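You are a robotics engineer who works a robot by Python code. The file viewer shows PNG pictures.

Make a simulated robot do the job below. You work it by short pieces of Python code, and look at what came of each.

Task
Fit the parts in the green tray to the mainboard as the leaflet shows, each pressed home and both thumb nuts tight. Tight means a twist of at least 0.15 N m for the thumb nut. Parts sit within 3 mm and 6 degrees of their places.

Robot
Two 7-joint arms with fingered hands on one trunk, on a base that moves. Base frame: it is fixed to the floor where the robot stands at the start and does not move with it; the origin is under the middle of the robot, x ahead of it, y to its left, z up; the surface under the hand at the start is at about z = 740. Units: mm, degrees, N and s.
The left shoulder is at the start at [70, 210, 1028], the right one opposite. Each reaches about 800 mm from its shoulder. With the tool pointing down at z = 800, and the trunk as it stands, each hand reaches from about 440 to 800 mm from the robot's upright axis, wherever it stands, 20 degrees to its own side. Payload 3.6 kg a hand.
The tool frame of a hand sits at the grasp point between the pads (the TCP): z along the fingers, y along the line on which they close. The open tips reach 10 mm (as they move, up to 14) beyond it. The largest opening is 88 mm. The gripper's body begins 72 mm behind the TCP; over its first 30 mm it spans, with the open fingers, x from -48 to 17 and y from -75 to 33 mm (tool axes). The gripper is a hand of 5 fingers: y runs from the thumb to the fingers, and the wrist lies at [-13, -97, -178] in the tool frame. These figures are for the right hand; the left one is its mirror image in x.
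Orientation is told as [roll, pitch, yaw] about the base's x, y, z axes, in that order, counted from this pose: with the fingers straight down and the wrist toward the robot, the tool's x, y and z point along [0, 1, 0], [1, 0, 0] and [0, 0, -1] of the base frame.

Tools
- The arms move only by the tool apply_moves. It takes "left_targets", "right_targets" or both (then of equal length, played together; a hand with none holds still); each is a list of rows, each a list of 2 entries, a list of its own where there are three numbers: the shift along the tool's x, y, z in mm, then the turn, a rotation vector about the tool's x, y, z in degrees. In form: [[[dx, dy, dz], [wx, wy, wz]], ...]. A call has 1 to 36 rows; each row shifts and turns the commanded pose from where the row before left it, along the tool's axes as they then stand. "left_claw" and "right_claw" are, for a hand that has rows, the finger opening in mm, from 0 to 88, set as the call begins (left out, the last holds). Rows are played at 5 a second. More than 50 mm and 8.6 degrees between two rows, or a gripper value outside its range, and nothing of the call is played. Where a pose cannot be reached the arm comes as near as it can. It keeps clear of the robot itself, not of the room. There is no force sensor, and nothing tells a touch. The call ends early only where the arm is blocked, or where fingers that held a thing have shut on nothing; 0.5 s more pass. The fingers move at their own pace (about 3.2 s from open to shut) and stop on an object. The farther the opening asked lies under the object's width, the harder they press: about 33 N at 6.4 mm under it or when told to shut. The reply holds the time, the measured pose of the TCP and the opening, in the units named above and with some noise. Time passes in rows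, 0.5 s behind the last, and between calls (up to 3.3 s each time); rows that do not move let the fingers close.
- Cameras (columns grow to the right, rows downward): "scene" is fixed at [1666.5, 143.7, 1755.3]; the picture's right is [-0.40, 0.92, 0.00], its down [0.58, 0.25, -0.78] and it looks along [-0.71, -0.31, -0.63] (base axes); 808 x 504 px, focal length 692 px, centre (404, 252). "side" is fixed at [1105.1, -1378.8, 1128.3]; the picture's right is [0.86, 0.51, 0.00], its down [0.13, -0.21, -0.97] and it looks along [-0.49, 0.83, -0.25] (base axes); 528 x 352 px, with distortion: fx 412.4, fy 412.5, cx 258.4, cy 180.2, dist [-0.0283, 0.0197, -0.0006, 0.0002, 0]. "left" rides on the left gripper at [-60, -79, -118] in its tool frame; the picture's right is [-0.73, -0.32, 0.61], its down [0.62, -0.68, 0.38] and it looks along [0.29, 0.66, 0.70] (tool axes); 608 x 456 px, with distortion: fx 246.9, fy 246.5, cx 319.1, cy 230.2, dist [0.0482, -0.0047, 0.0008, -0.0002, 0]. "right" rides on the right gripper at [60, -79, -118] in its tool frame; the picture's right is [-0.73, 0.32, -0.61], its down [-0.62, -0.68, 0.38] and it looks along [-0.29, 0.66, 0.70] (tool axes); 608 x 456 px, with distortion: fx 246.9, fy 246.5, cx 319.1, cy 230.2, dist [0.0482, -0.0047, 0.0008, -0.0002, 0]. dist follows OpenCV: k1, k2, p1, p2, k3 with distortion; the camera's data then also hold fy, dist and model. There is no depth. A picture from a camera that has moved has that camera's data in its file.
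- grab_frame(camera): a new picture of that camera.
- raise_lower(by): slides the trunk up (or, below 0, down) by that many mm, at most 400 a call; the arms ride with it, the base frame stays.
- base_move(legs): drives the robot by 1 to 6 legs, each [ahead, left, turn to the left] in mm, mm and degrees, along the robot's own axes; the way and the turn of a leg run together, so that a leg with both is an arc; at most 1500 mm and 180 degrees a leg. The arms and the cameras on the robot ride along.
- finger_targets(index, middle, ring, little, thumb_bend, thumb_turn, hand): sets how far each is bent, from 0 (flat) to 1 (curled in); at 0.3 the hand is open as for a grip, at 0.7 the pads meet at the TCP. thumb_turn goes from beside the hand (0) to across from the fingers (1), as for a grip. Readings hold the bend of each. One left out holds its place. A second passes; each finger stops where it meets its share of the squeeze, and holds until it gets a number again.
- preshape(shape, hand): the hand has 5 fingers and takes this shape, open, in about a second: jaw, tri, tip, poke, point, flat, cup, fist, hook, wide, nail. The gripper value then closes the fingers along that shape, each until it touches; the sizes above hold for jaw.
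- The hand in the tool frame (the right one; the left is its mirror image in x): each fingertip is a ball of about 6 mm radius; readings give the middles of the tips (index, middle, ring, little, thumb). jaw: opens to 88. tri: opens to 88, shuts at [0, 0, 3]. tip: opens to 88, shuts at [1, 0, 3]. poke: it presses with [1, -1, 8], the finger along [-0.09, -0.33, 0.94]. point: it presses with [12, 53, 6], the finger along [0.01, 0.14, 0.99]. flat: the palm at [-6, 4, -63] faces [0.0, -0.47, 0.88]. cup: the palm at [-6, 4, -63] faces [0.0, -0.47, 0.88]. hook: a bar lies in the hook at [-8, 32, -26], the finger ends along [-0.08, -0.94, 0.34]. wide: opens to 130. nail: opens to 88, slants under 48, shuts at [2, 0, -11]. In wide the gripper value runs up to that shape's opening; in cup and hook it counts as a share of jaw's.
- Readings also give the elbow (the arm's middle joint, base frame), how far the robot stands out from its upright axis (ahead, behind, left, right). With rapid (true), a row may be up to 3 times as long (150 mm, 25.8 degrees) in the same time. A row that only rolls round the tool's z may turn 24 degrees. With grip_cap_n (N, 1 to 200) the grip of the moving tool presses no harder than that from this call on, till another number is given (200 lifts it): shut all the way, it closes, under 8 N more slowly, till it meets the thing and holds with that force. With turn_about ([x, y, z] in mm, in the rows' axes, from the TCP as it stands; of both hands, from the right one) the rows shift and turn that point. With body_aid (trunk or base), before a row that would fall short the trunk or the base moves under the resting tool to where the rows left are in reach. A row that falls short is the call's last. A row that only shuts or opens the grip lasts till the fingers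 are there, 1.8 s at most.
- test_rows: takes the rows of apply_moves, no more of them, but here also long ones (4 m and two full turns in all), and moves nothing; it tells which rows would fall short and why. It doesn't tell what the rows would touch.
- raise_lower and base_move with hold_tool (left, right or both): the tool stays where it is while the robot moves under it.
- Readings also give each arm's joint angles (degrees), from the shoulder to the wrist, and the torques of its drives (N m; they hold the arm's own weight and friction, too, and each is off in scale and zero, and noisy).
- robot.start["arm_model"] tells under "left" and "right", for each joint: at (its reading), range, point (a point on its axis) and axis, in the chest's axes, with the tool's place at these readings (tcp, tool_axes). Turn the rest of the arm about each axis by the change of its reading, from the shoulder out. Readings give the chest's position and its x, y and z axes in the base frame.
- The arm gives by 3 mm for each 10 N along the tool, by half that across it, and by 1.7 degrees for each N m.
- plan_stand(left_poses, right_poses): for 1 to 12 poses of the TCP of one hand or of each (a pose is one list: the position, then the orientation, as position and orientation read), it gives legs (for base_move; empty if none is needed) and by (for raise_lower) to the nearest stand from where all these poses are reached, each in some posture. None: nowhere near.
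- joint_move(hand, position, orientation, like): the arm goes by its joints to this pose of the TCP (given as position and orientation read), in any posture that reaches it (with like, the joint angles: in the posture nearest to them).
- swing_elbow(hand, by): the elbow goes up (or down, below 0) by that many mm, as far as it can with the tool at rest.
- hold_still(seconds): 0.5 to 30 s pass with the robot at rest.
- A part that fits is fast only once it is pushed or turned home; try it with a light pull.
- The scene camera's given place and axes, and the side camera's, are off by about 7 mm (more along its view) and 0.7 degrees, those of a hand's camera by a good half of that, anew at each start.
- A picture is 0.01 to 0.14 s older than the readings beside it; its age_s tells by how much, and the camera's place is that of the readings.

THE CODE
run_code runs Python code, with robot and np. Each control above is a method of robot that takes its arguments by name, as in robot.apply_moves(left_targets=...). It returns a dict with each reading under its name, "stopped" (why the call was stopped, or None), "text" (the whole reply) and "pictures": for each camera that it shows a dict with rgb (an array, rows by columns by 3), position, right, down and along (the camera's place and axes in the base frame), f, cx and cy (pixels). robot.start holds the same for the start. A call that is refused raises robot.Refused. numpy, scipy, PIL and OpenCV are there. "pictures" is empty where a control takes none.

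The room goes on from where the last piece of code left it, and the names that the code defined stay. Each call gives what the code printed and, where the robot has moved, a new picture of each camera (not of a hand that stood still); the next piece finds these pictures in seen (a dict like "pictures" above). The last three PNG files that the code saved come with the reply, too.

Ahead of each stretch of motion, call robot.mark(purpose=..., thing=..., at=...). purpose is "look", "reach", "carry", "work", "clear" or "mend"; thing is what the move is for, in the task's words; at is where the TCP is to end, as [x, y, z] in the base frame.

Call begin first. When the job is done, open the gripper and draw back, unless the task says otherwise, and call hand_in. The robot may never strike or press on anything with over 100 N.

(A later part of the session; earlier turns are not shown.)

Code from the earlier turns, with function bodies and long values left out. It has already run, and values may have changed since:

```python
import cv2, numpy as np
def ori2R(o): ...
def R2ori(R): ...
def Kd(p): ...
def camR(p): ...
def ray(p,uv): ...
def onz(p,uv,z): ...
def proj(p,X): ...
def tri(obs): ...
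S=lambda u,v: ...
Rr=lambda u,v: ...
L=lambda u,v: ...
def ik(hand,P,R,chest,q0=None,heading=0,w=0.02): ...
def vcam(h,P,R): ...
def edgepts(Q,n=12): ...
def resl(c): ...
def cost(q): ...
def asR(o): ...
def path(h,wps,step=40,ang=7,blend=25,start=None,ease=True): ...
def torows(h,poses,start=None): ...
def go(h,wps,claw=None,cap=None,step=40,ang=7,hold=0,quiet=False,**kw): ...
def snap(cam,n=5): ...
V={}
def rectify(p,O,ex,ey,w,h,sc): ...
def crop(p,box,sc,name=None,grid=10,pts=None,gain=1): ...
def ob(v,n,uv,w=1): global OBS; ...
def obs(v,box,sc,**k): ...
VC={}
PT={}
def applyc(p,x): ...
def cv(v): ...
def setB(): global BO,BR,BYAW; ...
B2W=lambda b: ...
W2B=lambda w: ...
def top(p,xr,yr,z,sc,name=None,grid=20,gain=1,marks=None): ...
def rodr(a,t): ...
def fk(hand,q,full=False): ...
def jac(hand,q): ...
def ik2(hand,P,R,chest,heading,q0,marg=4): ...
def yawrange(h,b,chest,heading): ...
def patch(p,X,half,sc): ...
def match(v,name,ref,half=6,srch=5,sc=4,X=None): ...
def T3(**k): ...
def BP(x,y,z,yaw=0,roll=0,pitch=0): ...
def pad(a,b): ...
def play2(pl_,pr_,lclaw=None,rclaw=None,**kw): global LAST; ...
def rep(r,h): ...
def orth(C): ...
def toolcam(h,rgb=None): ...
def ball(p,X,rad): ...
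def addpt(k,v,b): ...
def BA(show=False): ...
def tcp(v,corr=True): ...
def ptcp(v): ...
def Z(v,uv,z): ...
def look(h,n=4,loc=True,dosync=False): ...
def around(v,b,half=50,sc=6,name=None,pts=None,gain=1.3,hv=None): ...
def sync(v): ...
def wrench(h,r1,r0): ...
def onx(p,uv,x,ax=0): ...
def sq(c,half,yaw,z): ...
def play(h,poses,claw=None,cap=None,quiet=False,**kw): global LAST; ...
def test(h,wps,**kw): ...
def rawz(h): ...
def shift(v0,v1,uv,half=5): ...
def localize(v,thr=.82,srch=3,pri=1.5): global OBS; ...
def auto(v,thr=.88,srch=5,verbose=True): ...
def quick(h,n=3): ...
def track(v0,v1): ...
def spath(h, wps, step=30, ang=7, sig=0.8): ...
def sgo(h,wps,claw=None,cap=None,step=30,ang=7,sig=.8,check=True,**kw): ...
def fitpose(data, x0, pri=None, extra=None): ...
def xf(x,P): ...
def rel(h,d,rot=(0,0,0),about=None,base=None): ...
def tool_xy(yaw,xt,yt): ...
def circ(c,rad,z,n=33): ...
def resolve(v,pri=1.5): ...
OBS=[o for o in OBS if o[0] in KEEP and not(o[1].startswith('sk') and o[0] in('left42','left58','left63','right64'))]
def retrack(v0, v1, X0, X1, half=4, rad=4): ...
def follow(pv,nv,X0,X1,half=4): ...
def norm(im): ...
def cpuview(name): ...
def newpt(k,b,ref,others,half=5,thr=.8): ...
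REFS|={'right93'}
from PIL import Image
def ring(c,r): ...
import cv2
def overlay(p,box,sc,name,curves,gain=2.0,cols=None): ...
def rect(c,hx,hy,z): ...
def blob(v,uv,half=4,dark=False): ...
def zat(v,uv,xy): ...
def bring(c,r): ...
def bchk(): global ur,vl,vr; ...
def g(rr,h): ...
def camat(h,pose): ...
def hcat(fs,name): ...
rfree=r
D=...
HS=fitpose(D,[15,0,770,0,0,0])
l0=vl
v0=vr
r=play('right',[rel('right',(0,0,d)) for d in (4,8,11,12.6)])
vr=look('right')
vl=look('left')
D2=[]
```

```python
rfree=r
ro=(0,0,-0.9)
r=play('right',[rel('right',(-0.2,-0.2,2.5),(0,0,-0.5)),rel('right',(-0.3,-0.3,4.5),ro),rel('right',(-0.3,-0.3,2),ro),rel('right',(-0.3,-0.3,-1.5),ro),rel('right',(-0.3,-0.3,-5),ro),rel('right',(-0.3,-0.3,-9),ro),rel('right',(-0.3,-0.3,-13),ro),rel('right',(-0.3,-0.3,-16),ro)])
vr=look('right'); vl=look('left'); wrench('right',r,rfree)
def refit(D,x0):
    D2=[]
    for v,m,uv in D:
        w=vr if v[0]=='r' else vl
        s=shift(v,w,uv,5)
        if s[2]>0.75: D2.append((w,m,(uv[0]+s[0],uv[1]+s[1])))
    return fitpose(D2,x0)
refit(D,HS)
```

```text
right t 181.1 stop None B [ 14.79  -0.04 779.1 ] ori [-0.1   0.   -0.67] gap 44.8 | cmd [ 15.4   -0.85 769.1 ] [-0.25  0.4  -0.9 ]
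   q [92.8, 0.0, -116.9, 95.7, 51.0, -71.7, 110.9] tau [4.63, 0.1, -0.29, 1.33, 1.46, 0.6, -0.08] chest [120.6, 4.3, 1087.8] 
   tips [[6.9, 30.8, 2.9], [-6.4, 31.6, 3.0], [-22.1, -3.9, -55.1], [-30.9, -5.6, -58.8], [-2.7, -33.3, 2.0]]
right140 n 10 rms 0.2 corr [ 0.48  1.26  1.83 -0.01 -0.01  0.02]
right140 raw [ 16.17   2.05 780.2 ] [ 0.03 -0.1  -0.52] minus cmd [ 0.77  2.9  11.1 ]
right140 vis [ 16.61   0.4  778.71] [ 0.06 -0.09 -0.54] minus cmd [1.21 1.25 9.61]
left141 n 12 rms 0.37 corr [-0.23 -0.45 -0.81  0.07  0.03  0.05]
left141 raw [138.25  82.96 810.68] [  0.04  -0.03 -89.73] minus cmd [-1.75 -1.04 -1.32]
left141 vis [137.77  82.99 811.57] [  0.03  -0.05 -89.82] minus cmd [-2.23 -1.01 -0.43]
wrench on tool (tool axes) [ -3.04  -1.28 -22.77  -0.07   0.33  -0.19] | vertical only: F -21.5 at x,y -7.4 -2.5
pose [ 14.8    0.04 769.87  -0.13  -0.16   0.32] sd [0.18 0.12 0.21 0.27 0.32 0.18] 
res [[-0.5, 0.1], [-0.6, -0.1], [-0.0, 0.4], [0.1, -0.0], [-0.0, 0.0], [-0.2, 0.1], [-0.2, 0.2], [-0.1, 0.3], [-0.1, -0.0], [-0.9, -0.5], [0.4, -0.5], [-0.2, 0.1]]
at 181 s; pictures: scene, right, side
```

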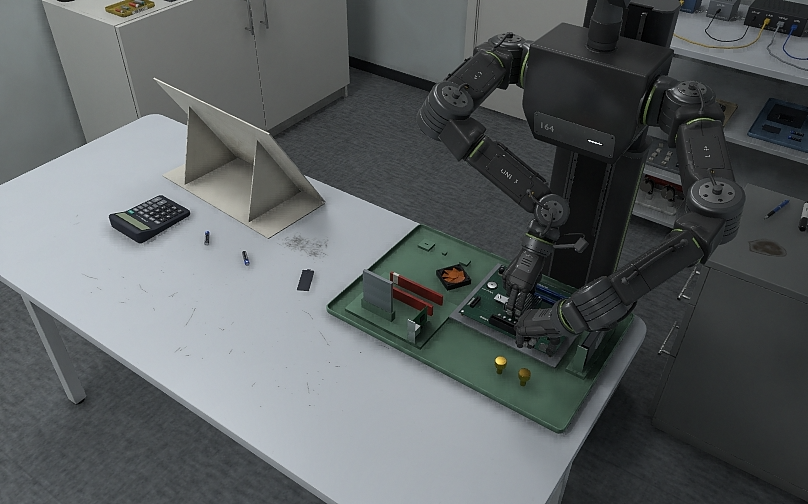

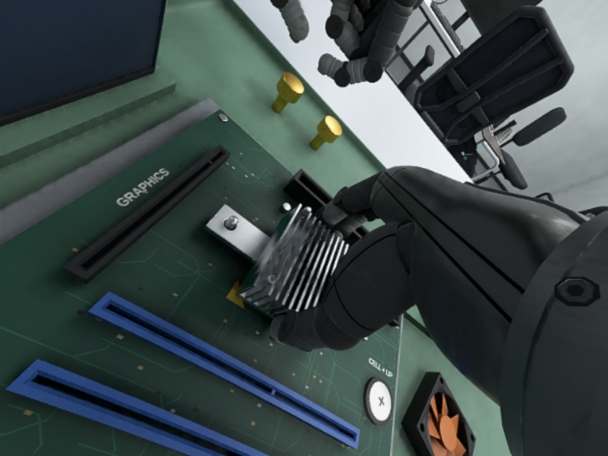

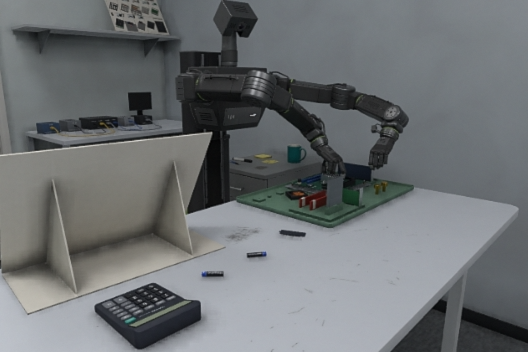

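```python
top('right119',(-60,50),(-235,-125),755.5,8,'a.png',grid=10,gain=2)
top('right99',(-60,50),(-235,-125),755.5,8,'b.png',grid=10,gain=2)
top('right98',(-60,50),(-235,-125),755.5,8,'c.png',grid=10,gain=2)
top('left97',(-60,50),(-235,-125),755.5,8,'d.png',grid=10,gain=2)
hcat(['a.png','b.png'],'e.png'); hcat(['c.png','d.png'],'f.png')
```

```text
at 181 s; pictures: d.png, e.png, f.png
```

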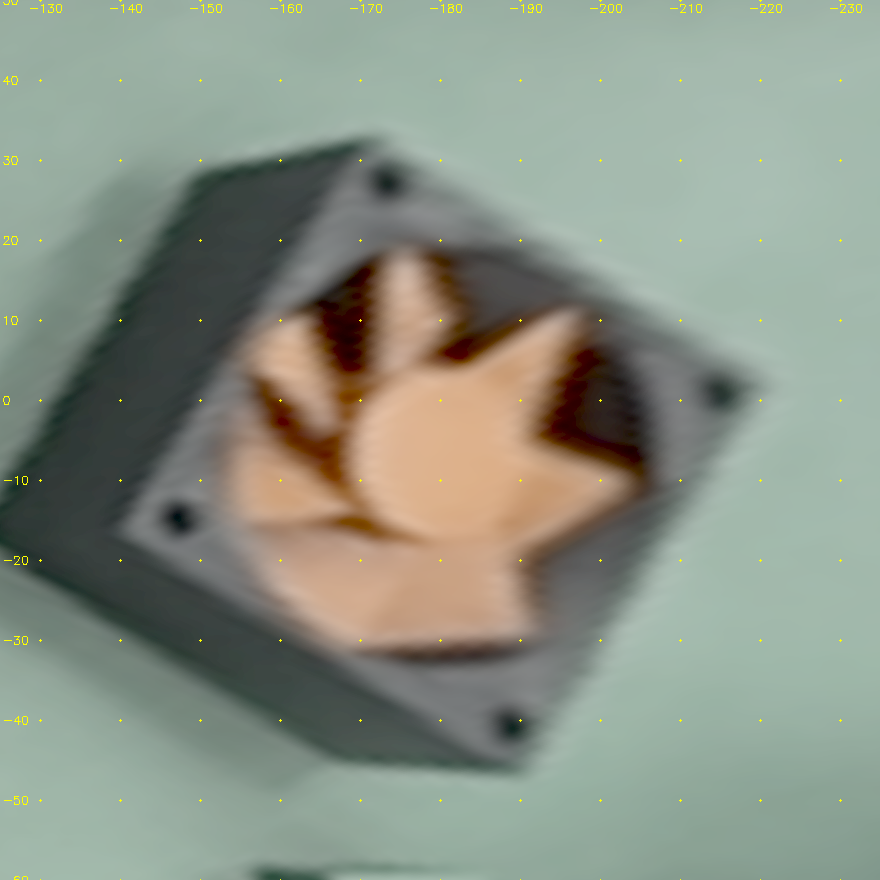

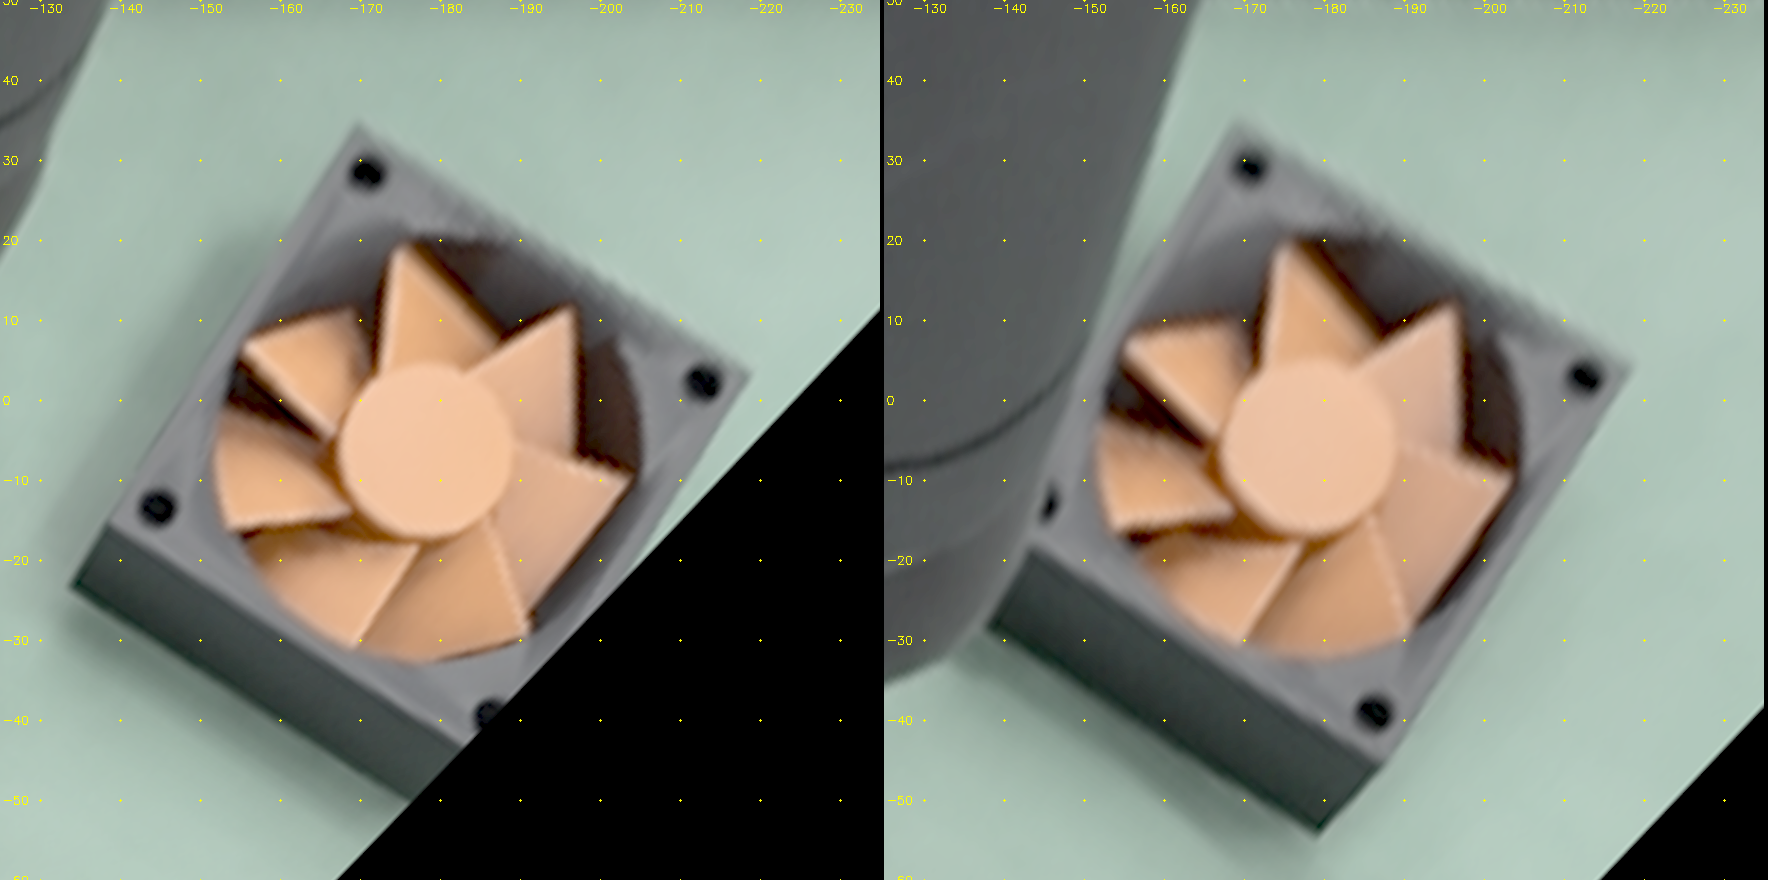

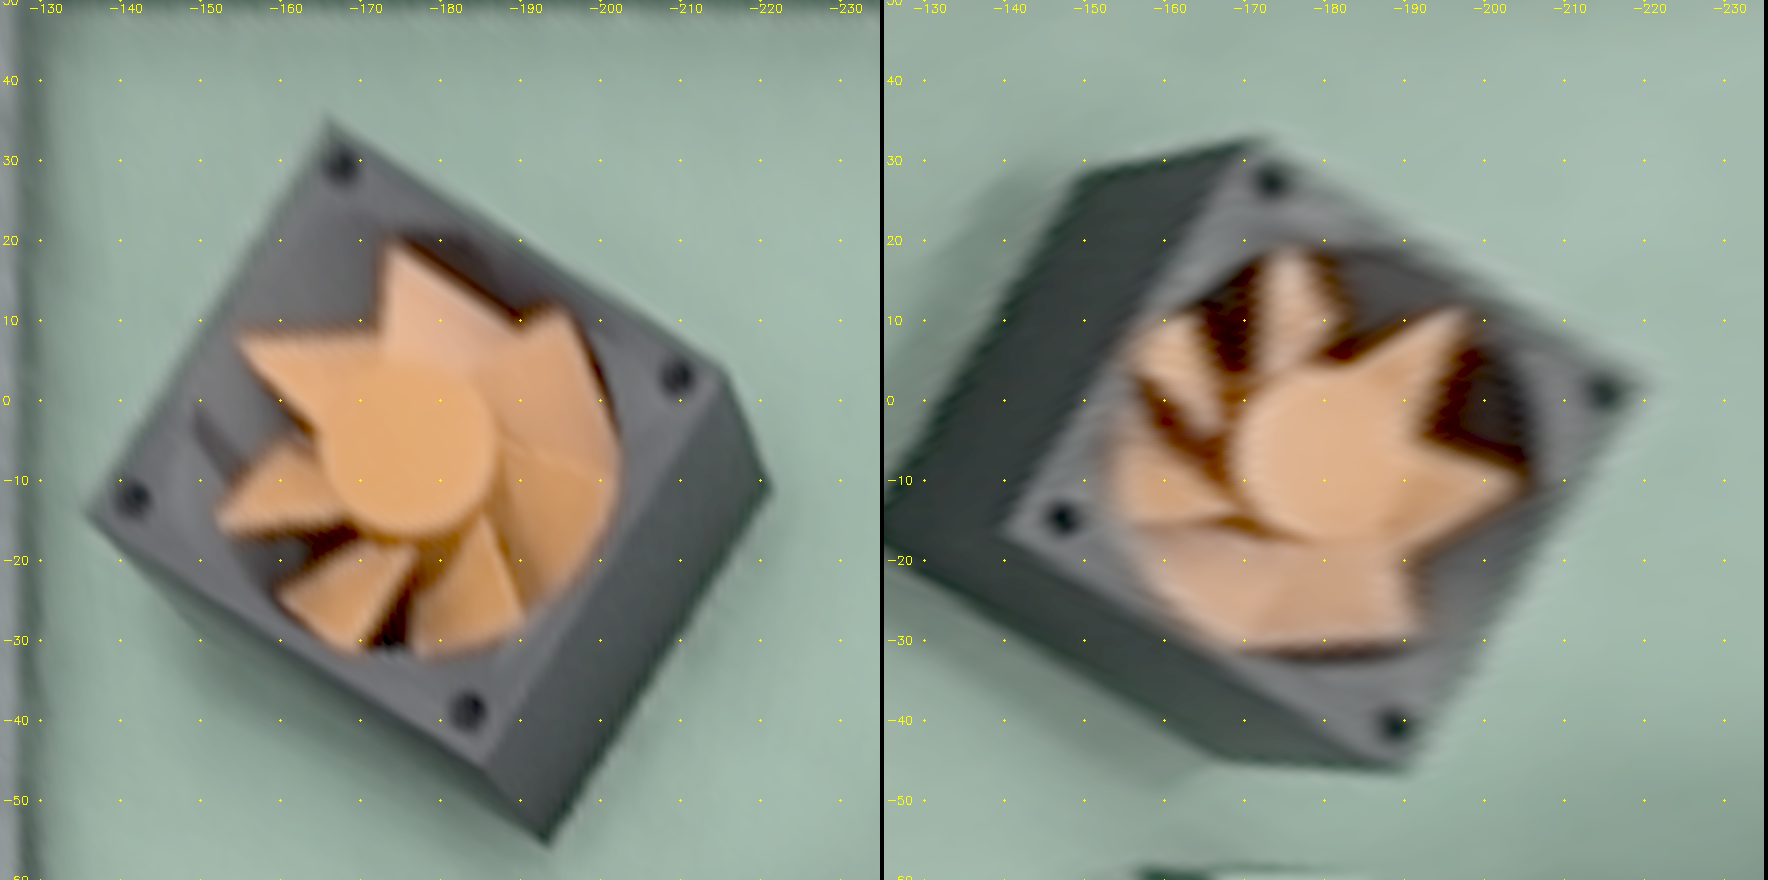

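```python
def TT(z,**k):
    return T3(**{v:proj(cv(v),B2W(np.array([b[0],b[1],z]))) for v,b in k.items()})
FH=[TT(755.5,right119=(28.3,-170.9),right99=(29.2,-170.8),right98=(29.2,-167.7),left97=(27.3,-173.4)),
TT(755.5,right119=(2.1,-212.8),right99=(2.8,-212.5),right98=(3,-209.6),left97=(0.9,-215)),
TT(755.5,right99=(-39.1,-186.3),right98=(-38.8,-183.5),left97=(-40.6,-188.9)),
TT(755.5,right119=(-13.5,-144.7),right98=(-12.4,-141.5),left97=(-14.7,-147.4))]
for f in FH: print(f)
FH=np.array([f[0] for f in FH]); FC=FH.mean(0); print(FC)
for i in range(4):
    d=FH[i]-FH[(i+1)%4]; print(np.linalg.norm(d),np.degrees(np.arctan2(d[1],d[0])))
for v in V:
    if v[0] in 'lr':
        c=cv(v); X=(PT['lfTN']+PT['lfBN'])/2; uv=proj(c,X); d=np.linalg.norm(X-c['position'])
        if -100<uv[0]<700 and -100<uv[1]<550 and np.dot(X-c['position'],c['along'])>0 and d<560: print(v,uv.round(0),round(d))
import os; print(sorted(os.listdir('.')))
for b in [(15,0,800),(-6,-178,790),(15,-52,800),(169,35,775)]: print(b,yawrange('right',b,1088,-12.6))
for b in [(15,52,800),(15,-52,800),(169,35,775),(169,84,775)]: print(b,yawrange('left',b,1088,-12.6))
```

```text
(array([  26.42, -169.52,  757.67]), np.float64(0.2))
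(array([   0.49, -210.75,  757.65]), np.float64(0.3))
(array([ -40.55, -184.98,  757.54]), np.float64(0.1))
(array([ -14.89, -143.77,  757.74]), np.float64(0.2))
[  -7.13 -177.25  757.65]
48.702007894093825 57.835918026749276
48.46060501792007 -32.12424083950062
48.535775504945825 -121.90545836122944
48.68000738514943 148.07228854240049
right0 [442. 486.] 463
leaf [156.  15.] 391
leaf2 [218.  42.] 327
['.link', '.mark', '.new', '.shown', 'a.png', 'b.png', 'c.png', 'd.png', 'e.png', 'f.png', 'l.png', 'now.json', 'pics', 'printed.txt', 'r.png', 's.png']
(15, 0, 800) None
(-6, -178, 790) None
(15, -52, 800) None
(169, 35, 775) None
(15, 52, 800) None
(15, -52, 800) None
(169, 35, 775) None
(169, 84, 775) None
at 181 s; pictures: none, as the robot has not moved
```

```python
ch=np.array(r['chest position'])
for h,bs in [('right',[(15,0,800),(-6,-178,790),(15,-52,800),(169,35,775)]),('left',[(15,52,800),(15,-52,800),(169,35,775),(169,84,775)])]:
    for b in bs: print(h,b,yawrange(h,b,ch,-12.6))
Image.fromarray(V['leaf2']['rgb']).resize((1824,1368),Image.LANCZOS).save('l.png')
```

```text
right (15, 0, 800) [-30, 135]
right (-6, -178, 790) [-90, 165]
right (15, -52, 800) [-60, 150]
right (169, 35, 775) [0, 60]
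left (15, 52, 800) [-150, 90]
left (15, -52, 800) [-150, 75]
left (169, 35, 775) [-90, 75]
left (169, 84, 775) [-90, 75]
at 181 s; pictures: l.png
```

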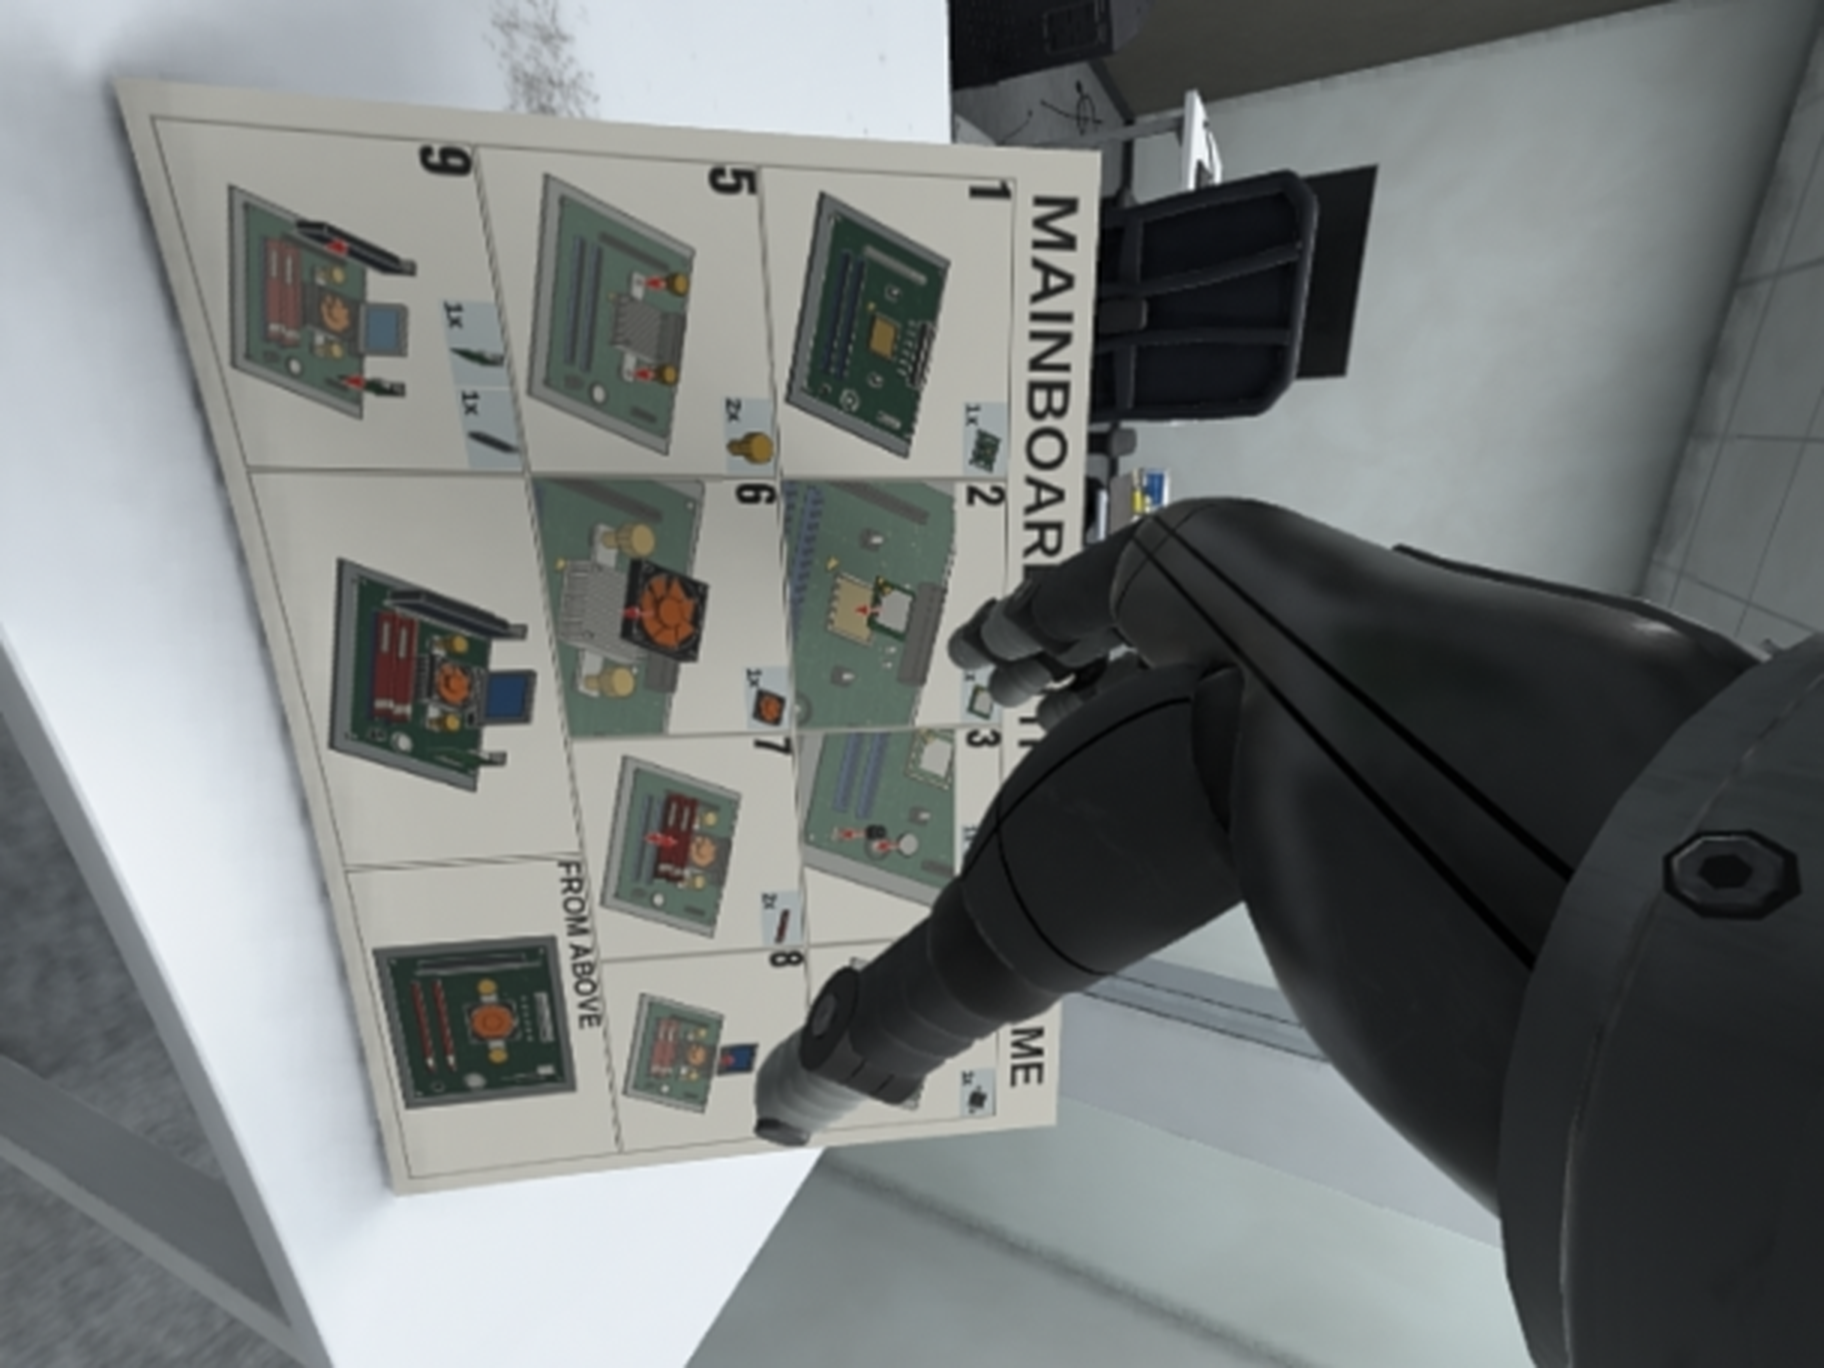

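```python
crop(V['leaf2'],(198,178,246,228),20,'a.png',gain=1.5)
for pose in [BP(-7,-177,800,58),BP(-7,-177,800,-32)]:
    c=camat('right',pose)
    print(W2B(c['position']),[proj(c,B2W(np.array(b))).round(0).tolist() for b in [(15,52,780),(15,52,805),(15,-52,780),(15,-52,805),(169,35,775)]])
```

```text
[ -94.38 -214.13  916.81] [[292.0, 68.0], [306.0, 46.0], [301.0, 145.0], [318.0, 126.0], [383.0, 140.0]]
[-44.13 -89.62 916.81] [[-10000.0, -10000.0], [-10000.0, -10000.0], [-10.0, 209.0], [-34.0, 172.0], [-213.0, -177.0]]
at 181 s; pictures: a.png
```

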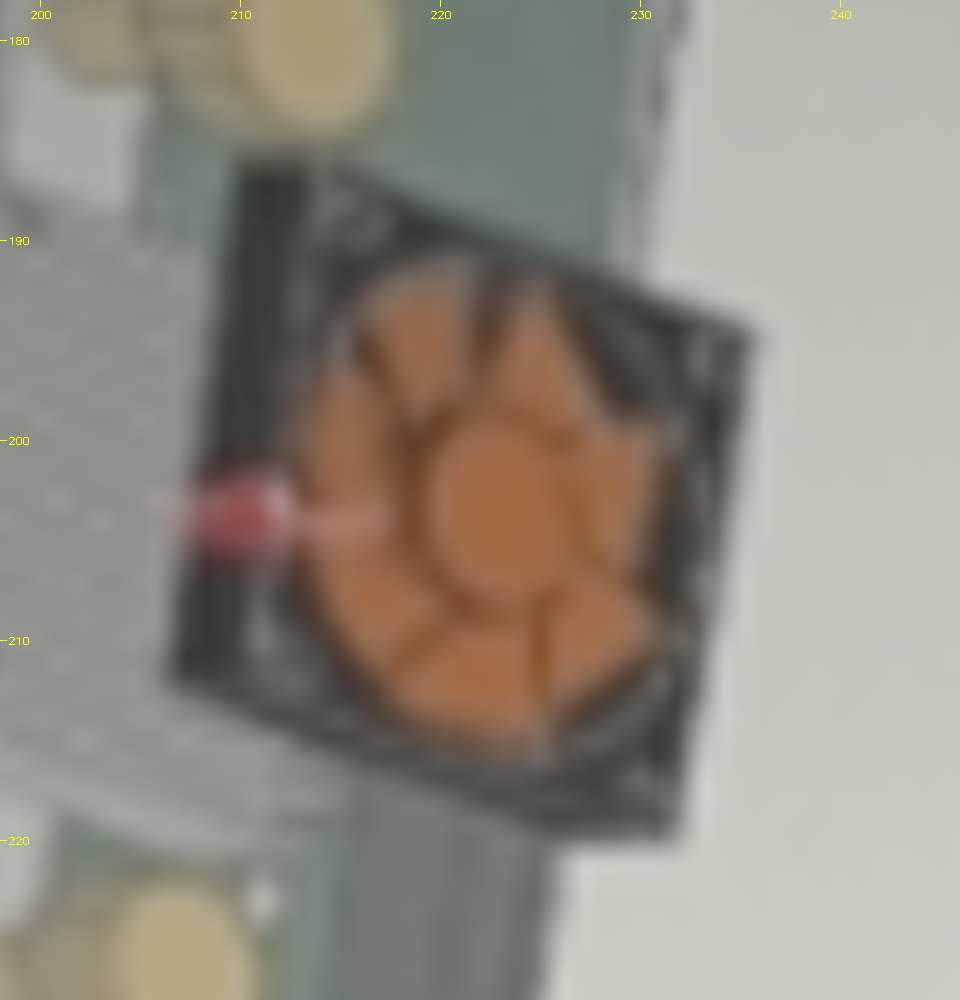

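```python
src=np.float32([(213.6,185.8),(236,194.2),(231.8,220.6),(209.8,212.6)]) # NL, FL, FR, NR
dst=np.float32([(-29,29),(29,29),(29,-29),(-29,-29)])
H=cv2.getPerspectiveTransform(src,dst)
for uv in [(224.8,192),(231.5,200),(231.3,209.3),(225,214.5),(217.3,211.7),(215.8,194)]:
    q=cv2.perspectiveTransform(np.float32([[uv]]),H)[0,0]; a=np.degrees(np.arctan2(q[1],q[0])); print(q.round(1),round(a,1),round(a%51.43,1))
print([round((7.0+d)%51.43,1) for d in (32.1,-57.9,-147.9,122.1)])
```

```text
[ 0.6 24.9] 88.6 37.2
[20.1 13.7] 34.3 34.3
[23.3 -5.7] -13.7 37.8
[  9.6 -21.4] -65.9 37.0
[-10.7 -21.4] -116.5 37.8
[-20.8  14. ] 145.9 43.1
[39.1, 0.5, 13.4, 26.2]
at 181 s; pictures: none, as the robot has not moved
```

```python
for i,b in enumerate(FH): addpt('fan%d'%i,'right98',b)
robot.mark(purpose='clear',thing='heat sink',at=B2W(np.array([-15,-262,830])).tolist())
r=play('right',[rel('right',(0,0,4)),rel('right',(0,0,8))],quiet=True)
r=play('right',[rel('right',(0,0,0.3))]*5,claw=66,quiet=True)
print(r['right_finger_gap'],r['right_fingertips'])
if r['right_finger_gap']>62:
    r=play('right',[rel('right',(0,0,8)),rel('right',(0,0,22))]+[BP(15,-4,815,0),BP(13,-22,826,2),BP(10,-55,831,5),BP(6,-95,832,9),BP(1,-137,832,13),BP(-4,-178,832,17),BP(-9,-215,831,21),BP(-13,-245,830,24),BP(-15,-262,830,25)])
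    vr=look('right'); vl=look('left')
    refit([d for d in D if d[0][0]=='l'],HS)
    Image.fromarray(V[vr]['rgb']).resize((1216,912),Image.LANCZOS).save('r.png')
    crop(V[vl],(350,20,530,180),6,'b.png',gain=1.5)
```

```text
65.8 [[7.0, 39.2, 3.4], [-6.8, 40.6, 3.3], [-20.8, -6.0, -46.6], [-30.5, -6.8, -53.4], [0.0, -39.8, 1.7]]
right t 187.3 stop None B [ -14.87 -261.51  831.4 ] ori [ 0.3  -0.2  25.03] gap 65.4 | cmd [ -15. -262.  830.] [ 0.  0. 25.]
   q [104.3, 61.3, -123.0, 129.4, 47.8, -45.8, 61.2] tau [9.1, -1.84, 5.1, 0.95, -0.23, 0.31, 0.09] chest [122.6, 3.7, 1088.7] 
   tips [[7.0, 39.2, 3.4], [-7.7, 39.9, 3.1], [-20.8, -6.0, -46.6], [-30.6, -6.4, -51.9], [0.0, -39.8, 1.7]]
right142 few points 0
right142 raw [ -13.92 -259.52  833.1 ] [ 0.35 -0.26 25.08] minus cmd [1.08 2.48 3.1 ]
right142 vis [ -13.92 -259.52  833.1 ] [ 0.35 -0.26 25.08] minus cmd [1.08 2.48 3.1 ]
left143 n 18 rms 0.21 corr [-0.72  0.35 -0.99  0.04  0.02  0.01]
left143 raw [138.31  81.83 810.5 ] [ -0.07   0.09 -89.75] minus cmd [-1.69 -2.17 -1.5 ]
left143 vis [138.66  82.41 811.48] [ -0.09   0.08 -89.79] minus cmd [-1.34 -1.59 -0.52]
pose [ 13.11  -1.72 768.52  -0.06   0.38  -0.02] sd [0.52 0.77 0.66 0.52 0.51 0.3 ] 
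res [[0.5, -0.3], [-0.5, 0.1], [0.7, 0.2], [-0.5, 0.2], [-0.6, -0.1], [0.4, 0.0], [-0.0, -0.1]]
at 187 s; pictures: scene, right, side, r.png, b.png
```

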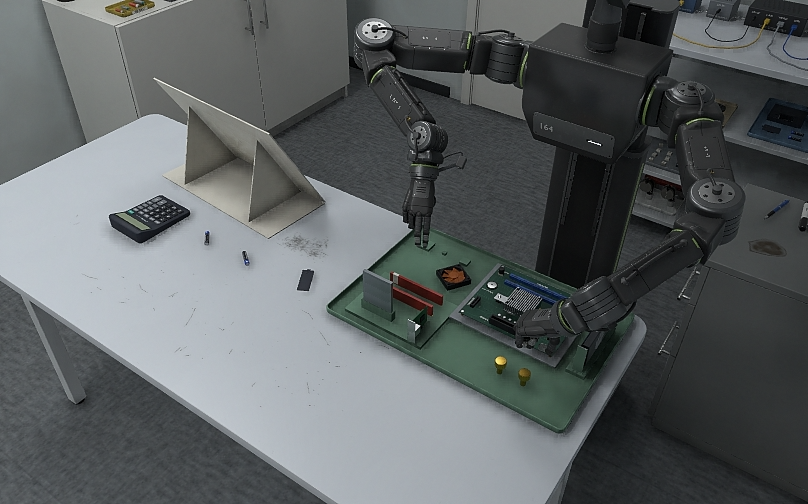

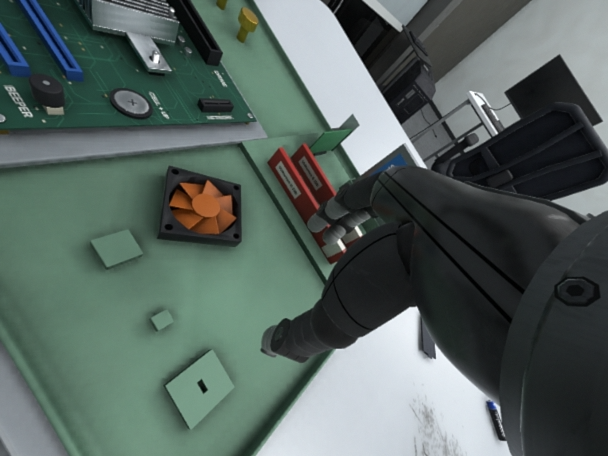

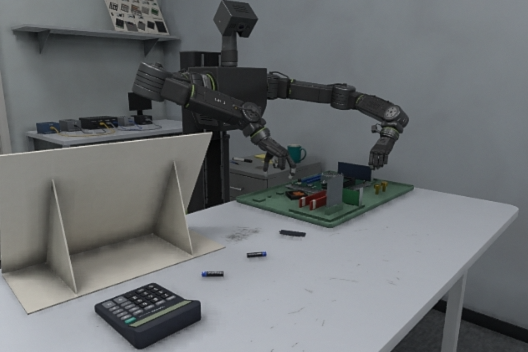

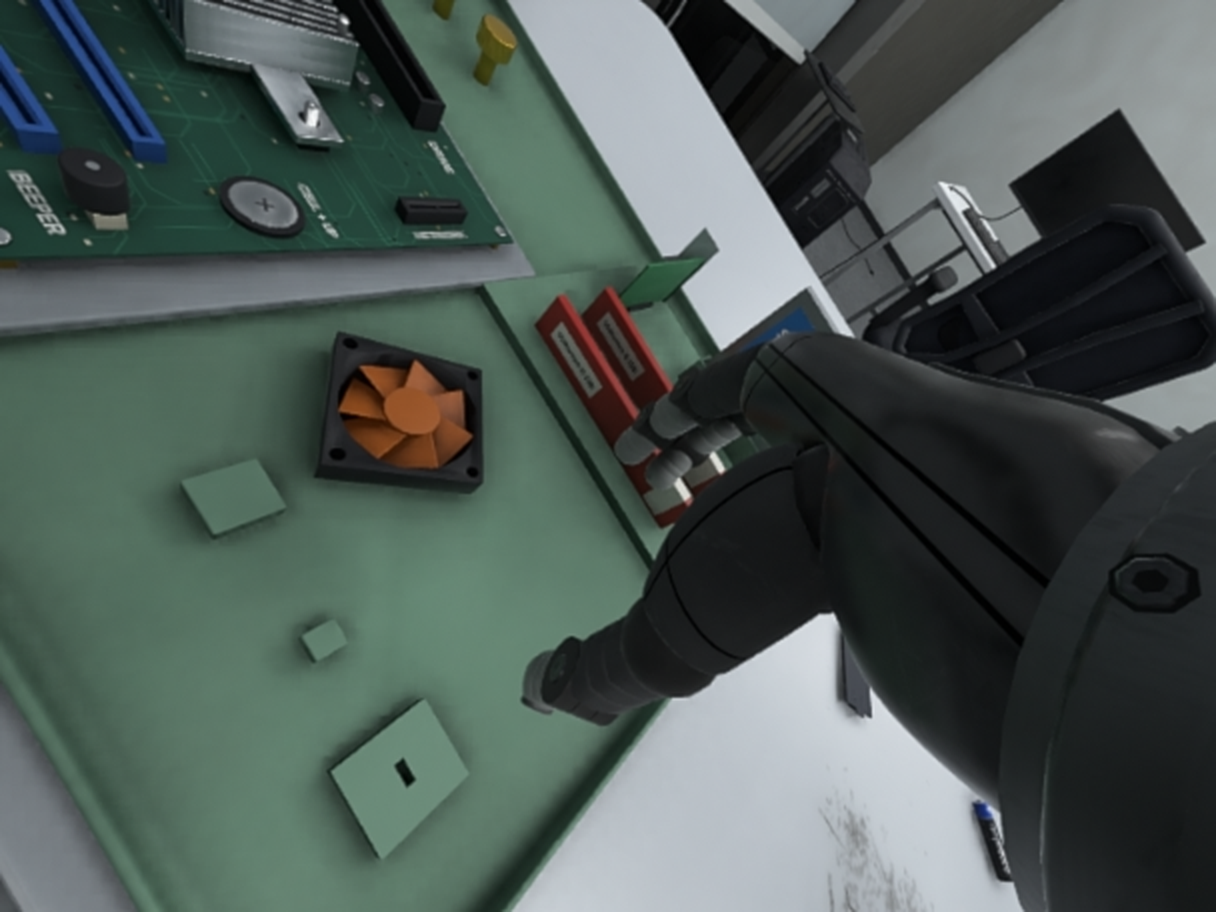

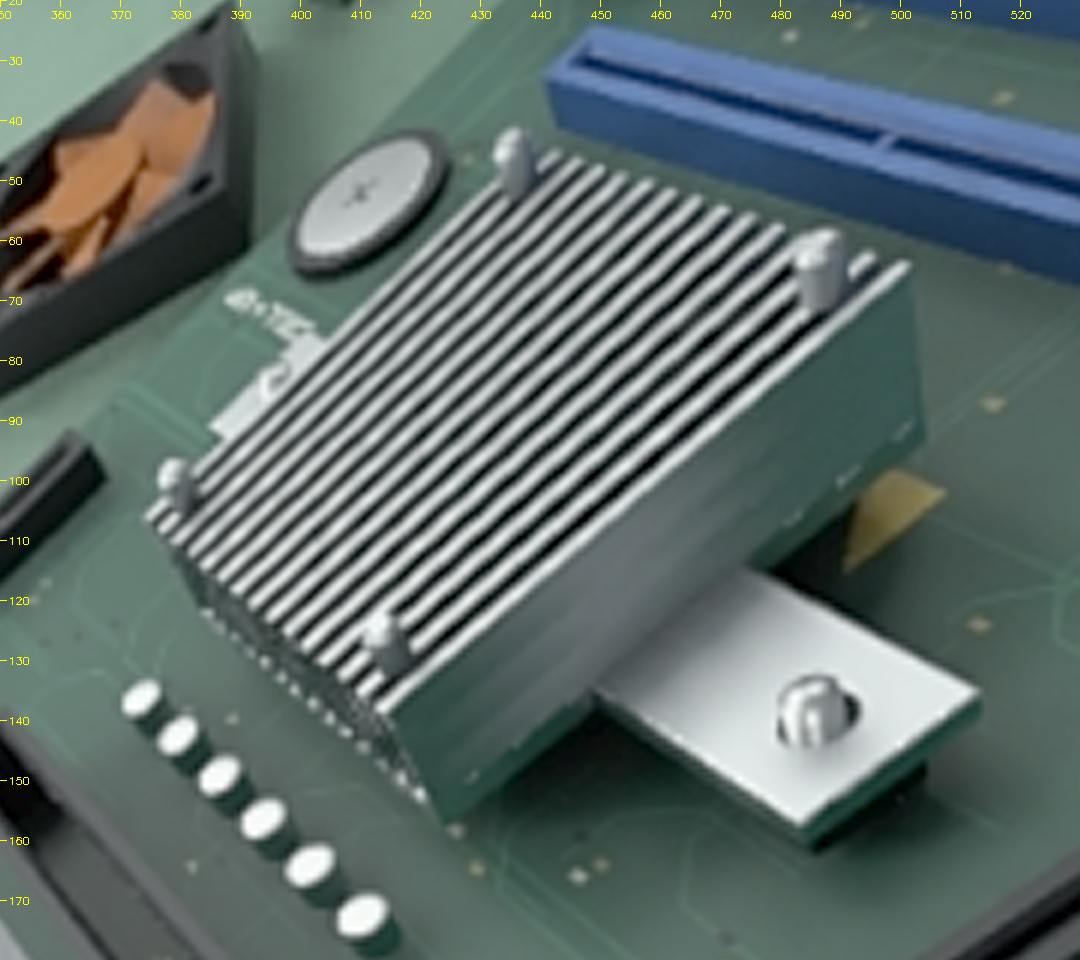

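```python
for n,uv in [('fan0',(236,187.5)),('fan1',(235.5,235.6)),('fan2',(168.7,226.7)),('fan3',(174.8,171.3))]:
    u=blob(vr,uv,3,True); print(n,u,proj(cv(vr),PT[n])); ob(vr,n,u)
ob(vr,'pA',(165.2,384.6)); ob(vr,'pB',(190,428.3))
resolve(vr); localize(vr); resolve(vr); REFS.add(vr); REFS.add(vl); REFS.add('right122'); REFS.add('right119')
around('right126',(169.4,34.9,765),40,12,'a.png',gain=1.5)
around('left59',(169.4,34.9,765),60,8,'b.png',gain=1.5)
around('left97',(169.4,60,765),70,7,'c.png',gain=1.5)
print(W2B(PT['nutL']),W2B(PT['nutR']))
```

```text
fan0 [235.9  187.38] [236.63 190.72]
fan1 [235.88 235.6 ] [236.56 239.07]
fan2 [168.57 226.65] [169.97 230.66]
fan3 [174.87 171.28] [176.05 175.49]
[[-0.1, -0.1], [-0.2, -0.0], [0.1, -0.1], [-0.0, 0.2], [0.3, -0.4], [-0.1, 0.5]]
right142 raw [ -13.92 -259.52  833.1 ] [ 0.35 -0.26 25.08] minus cmd [1.08 2.48 3.1 ]
right142 vis [ -14.16 -262.2   831.85] [ 0.28 -0.2  25.06] minus cmd [ 0.84 -0.2   1.85]
right142 few points 0
Traceback (most recent call last):
  File "code133", line 4, in <module>
    resolve(vr); localize(vr); resolve(vr); REFS.add(vr); REFS.add(vl); REFS.add('right122'); REFS.add('right119')
                               ~~~~~~~^^^^
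  File "code65", line 6, in resolve
    VC[v]=least_squares(f,np.zeros(6),loss='soft_l1',f_scale=1.5).x;print((proj(cv(v),X)-uv).round(1).tolist());ptcp(v)
          ~~~~~~~~~~~~~^^^^^^^^^^^^^^^^^^^^^^^^^^^^^^^^^^^^^^^^^^
  File "code65", line 5, in f
    VC[v]=x;return np.r_[((proj(cv(v),X)-uv)*w[:,None]/.25).ravel(),x/np.array([.6,.6,.6,.06,.06,.06])/pri]
                           ~~~~^^^^^^^^^
  File "code2", line 27, in proj
    return uv.reshape(sh[:-1]+(2,))
           ~~~~~~~~~~^^^^^^^^^^^^^^
ValueError: cannot reshape array of size 0 into shape (2,)
at 187 s; pictures: none, as the robot has not moved
```

```python
VC[vr]=np.zeros(6)
localize(vr,srch=7)
print([o[1] for o in OBS if o[0]==vr]); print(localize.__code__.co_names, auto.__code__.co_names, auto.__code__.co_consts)
if len([o for o in OBS if o[0]==vr])<5:
    for n,uv in [('fan0',(236,187.5)),('fan1',(235.5,235.6)),('fan2',(168.7,226.7)),('fan3',(174.8,171.3))]:
        ob(vr,n,blob(vr,uv,3,True))
    ob(vr,'pA',(165.2,384.6)); ob(vr,'pB',(190,428.3))
    resolve(vr); auto(vr,0.8,3)
resolve(vr)
REFS.add(vr); REFS.add(vl); REFS.add('right122'); REFS.add('right119')
around('right126',(169.4,34.9,765),40,12,'a.png',gain=1.5)
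around('left59',(169.4,34.9,765),60,8,'b.png',gain=1.5)
around('left97',(169.4,60,765),70,7,'c.png',gain=1.5)
print(W2B(PT['nutL']),W2B(PT['nutR']))
```

```text
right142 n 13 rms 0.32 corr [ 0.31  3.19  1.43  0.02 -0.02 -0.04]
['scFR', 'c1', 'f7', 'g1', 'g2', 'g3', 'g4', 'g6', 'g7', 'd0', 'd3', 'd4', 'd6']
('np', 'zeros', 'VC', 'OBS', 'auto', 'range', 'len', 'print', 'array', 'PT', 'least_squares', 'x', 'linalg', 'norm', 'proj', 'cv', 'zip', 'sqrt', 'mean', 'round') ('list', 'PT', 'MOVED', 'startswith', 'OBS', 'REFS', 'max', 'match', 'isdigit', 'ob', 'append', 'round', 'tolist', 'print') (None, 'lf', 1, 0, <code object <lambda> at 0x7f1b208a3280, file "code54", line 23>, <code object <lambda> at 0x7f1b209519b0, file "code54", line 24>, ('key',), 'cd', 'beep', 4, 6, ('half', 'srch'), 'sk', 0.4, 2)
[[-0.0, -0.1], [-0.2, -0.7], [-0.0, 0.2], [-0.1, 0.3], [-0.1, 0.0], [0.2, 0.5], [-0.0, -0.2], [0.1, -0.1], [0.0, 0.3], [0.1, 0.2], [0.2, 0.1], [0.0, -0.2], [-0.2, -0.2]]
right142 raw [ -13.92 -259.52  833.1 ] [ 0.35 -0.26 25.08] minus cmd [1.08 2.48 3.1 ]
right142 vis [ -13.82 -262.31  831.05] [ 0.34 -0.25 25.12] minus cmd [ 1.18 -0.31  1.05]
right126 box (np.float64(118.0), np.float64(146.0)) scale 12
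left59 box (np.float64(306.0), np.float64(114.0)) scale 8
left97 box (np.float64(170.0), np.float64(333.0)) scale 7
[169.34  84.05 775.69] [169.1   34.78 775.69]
at 187 s; pictures: a.png, b.png, c.png
```

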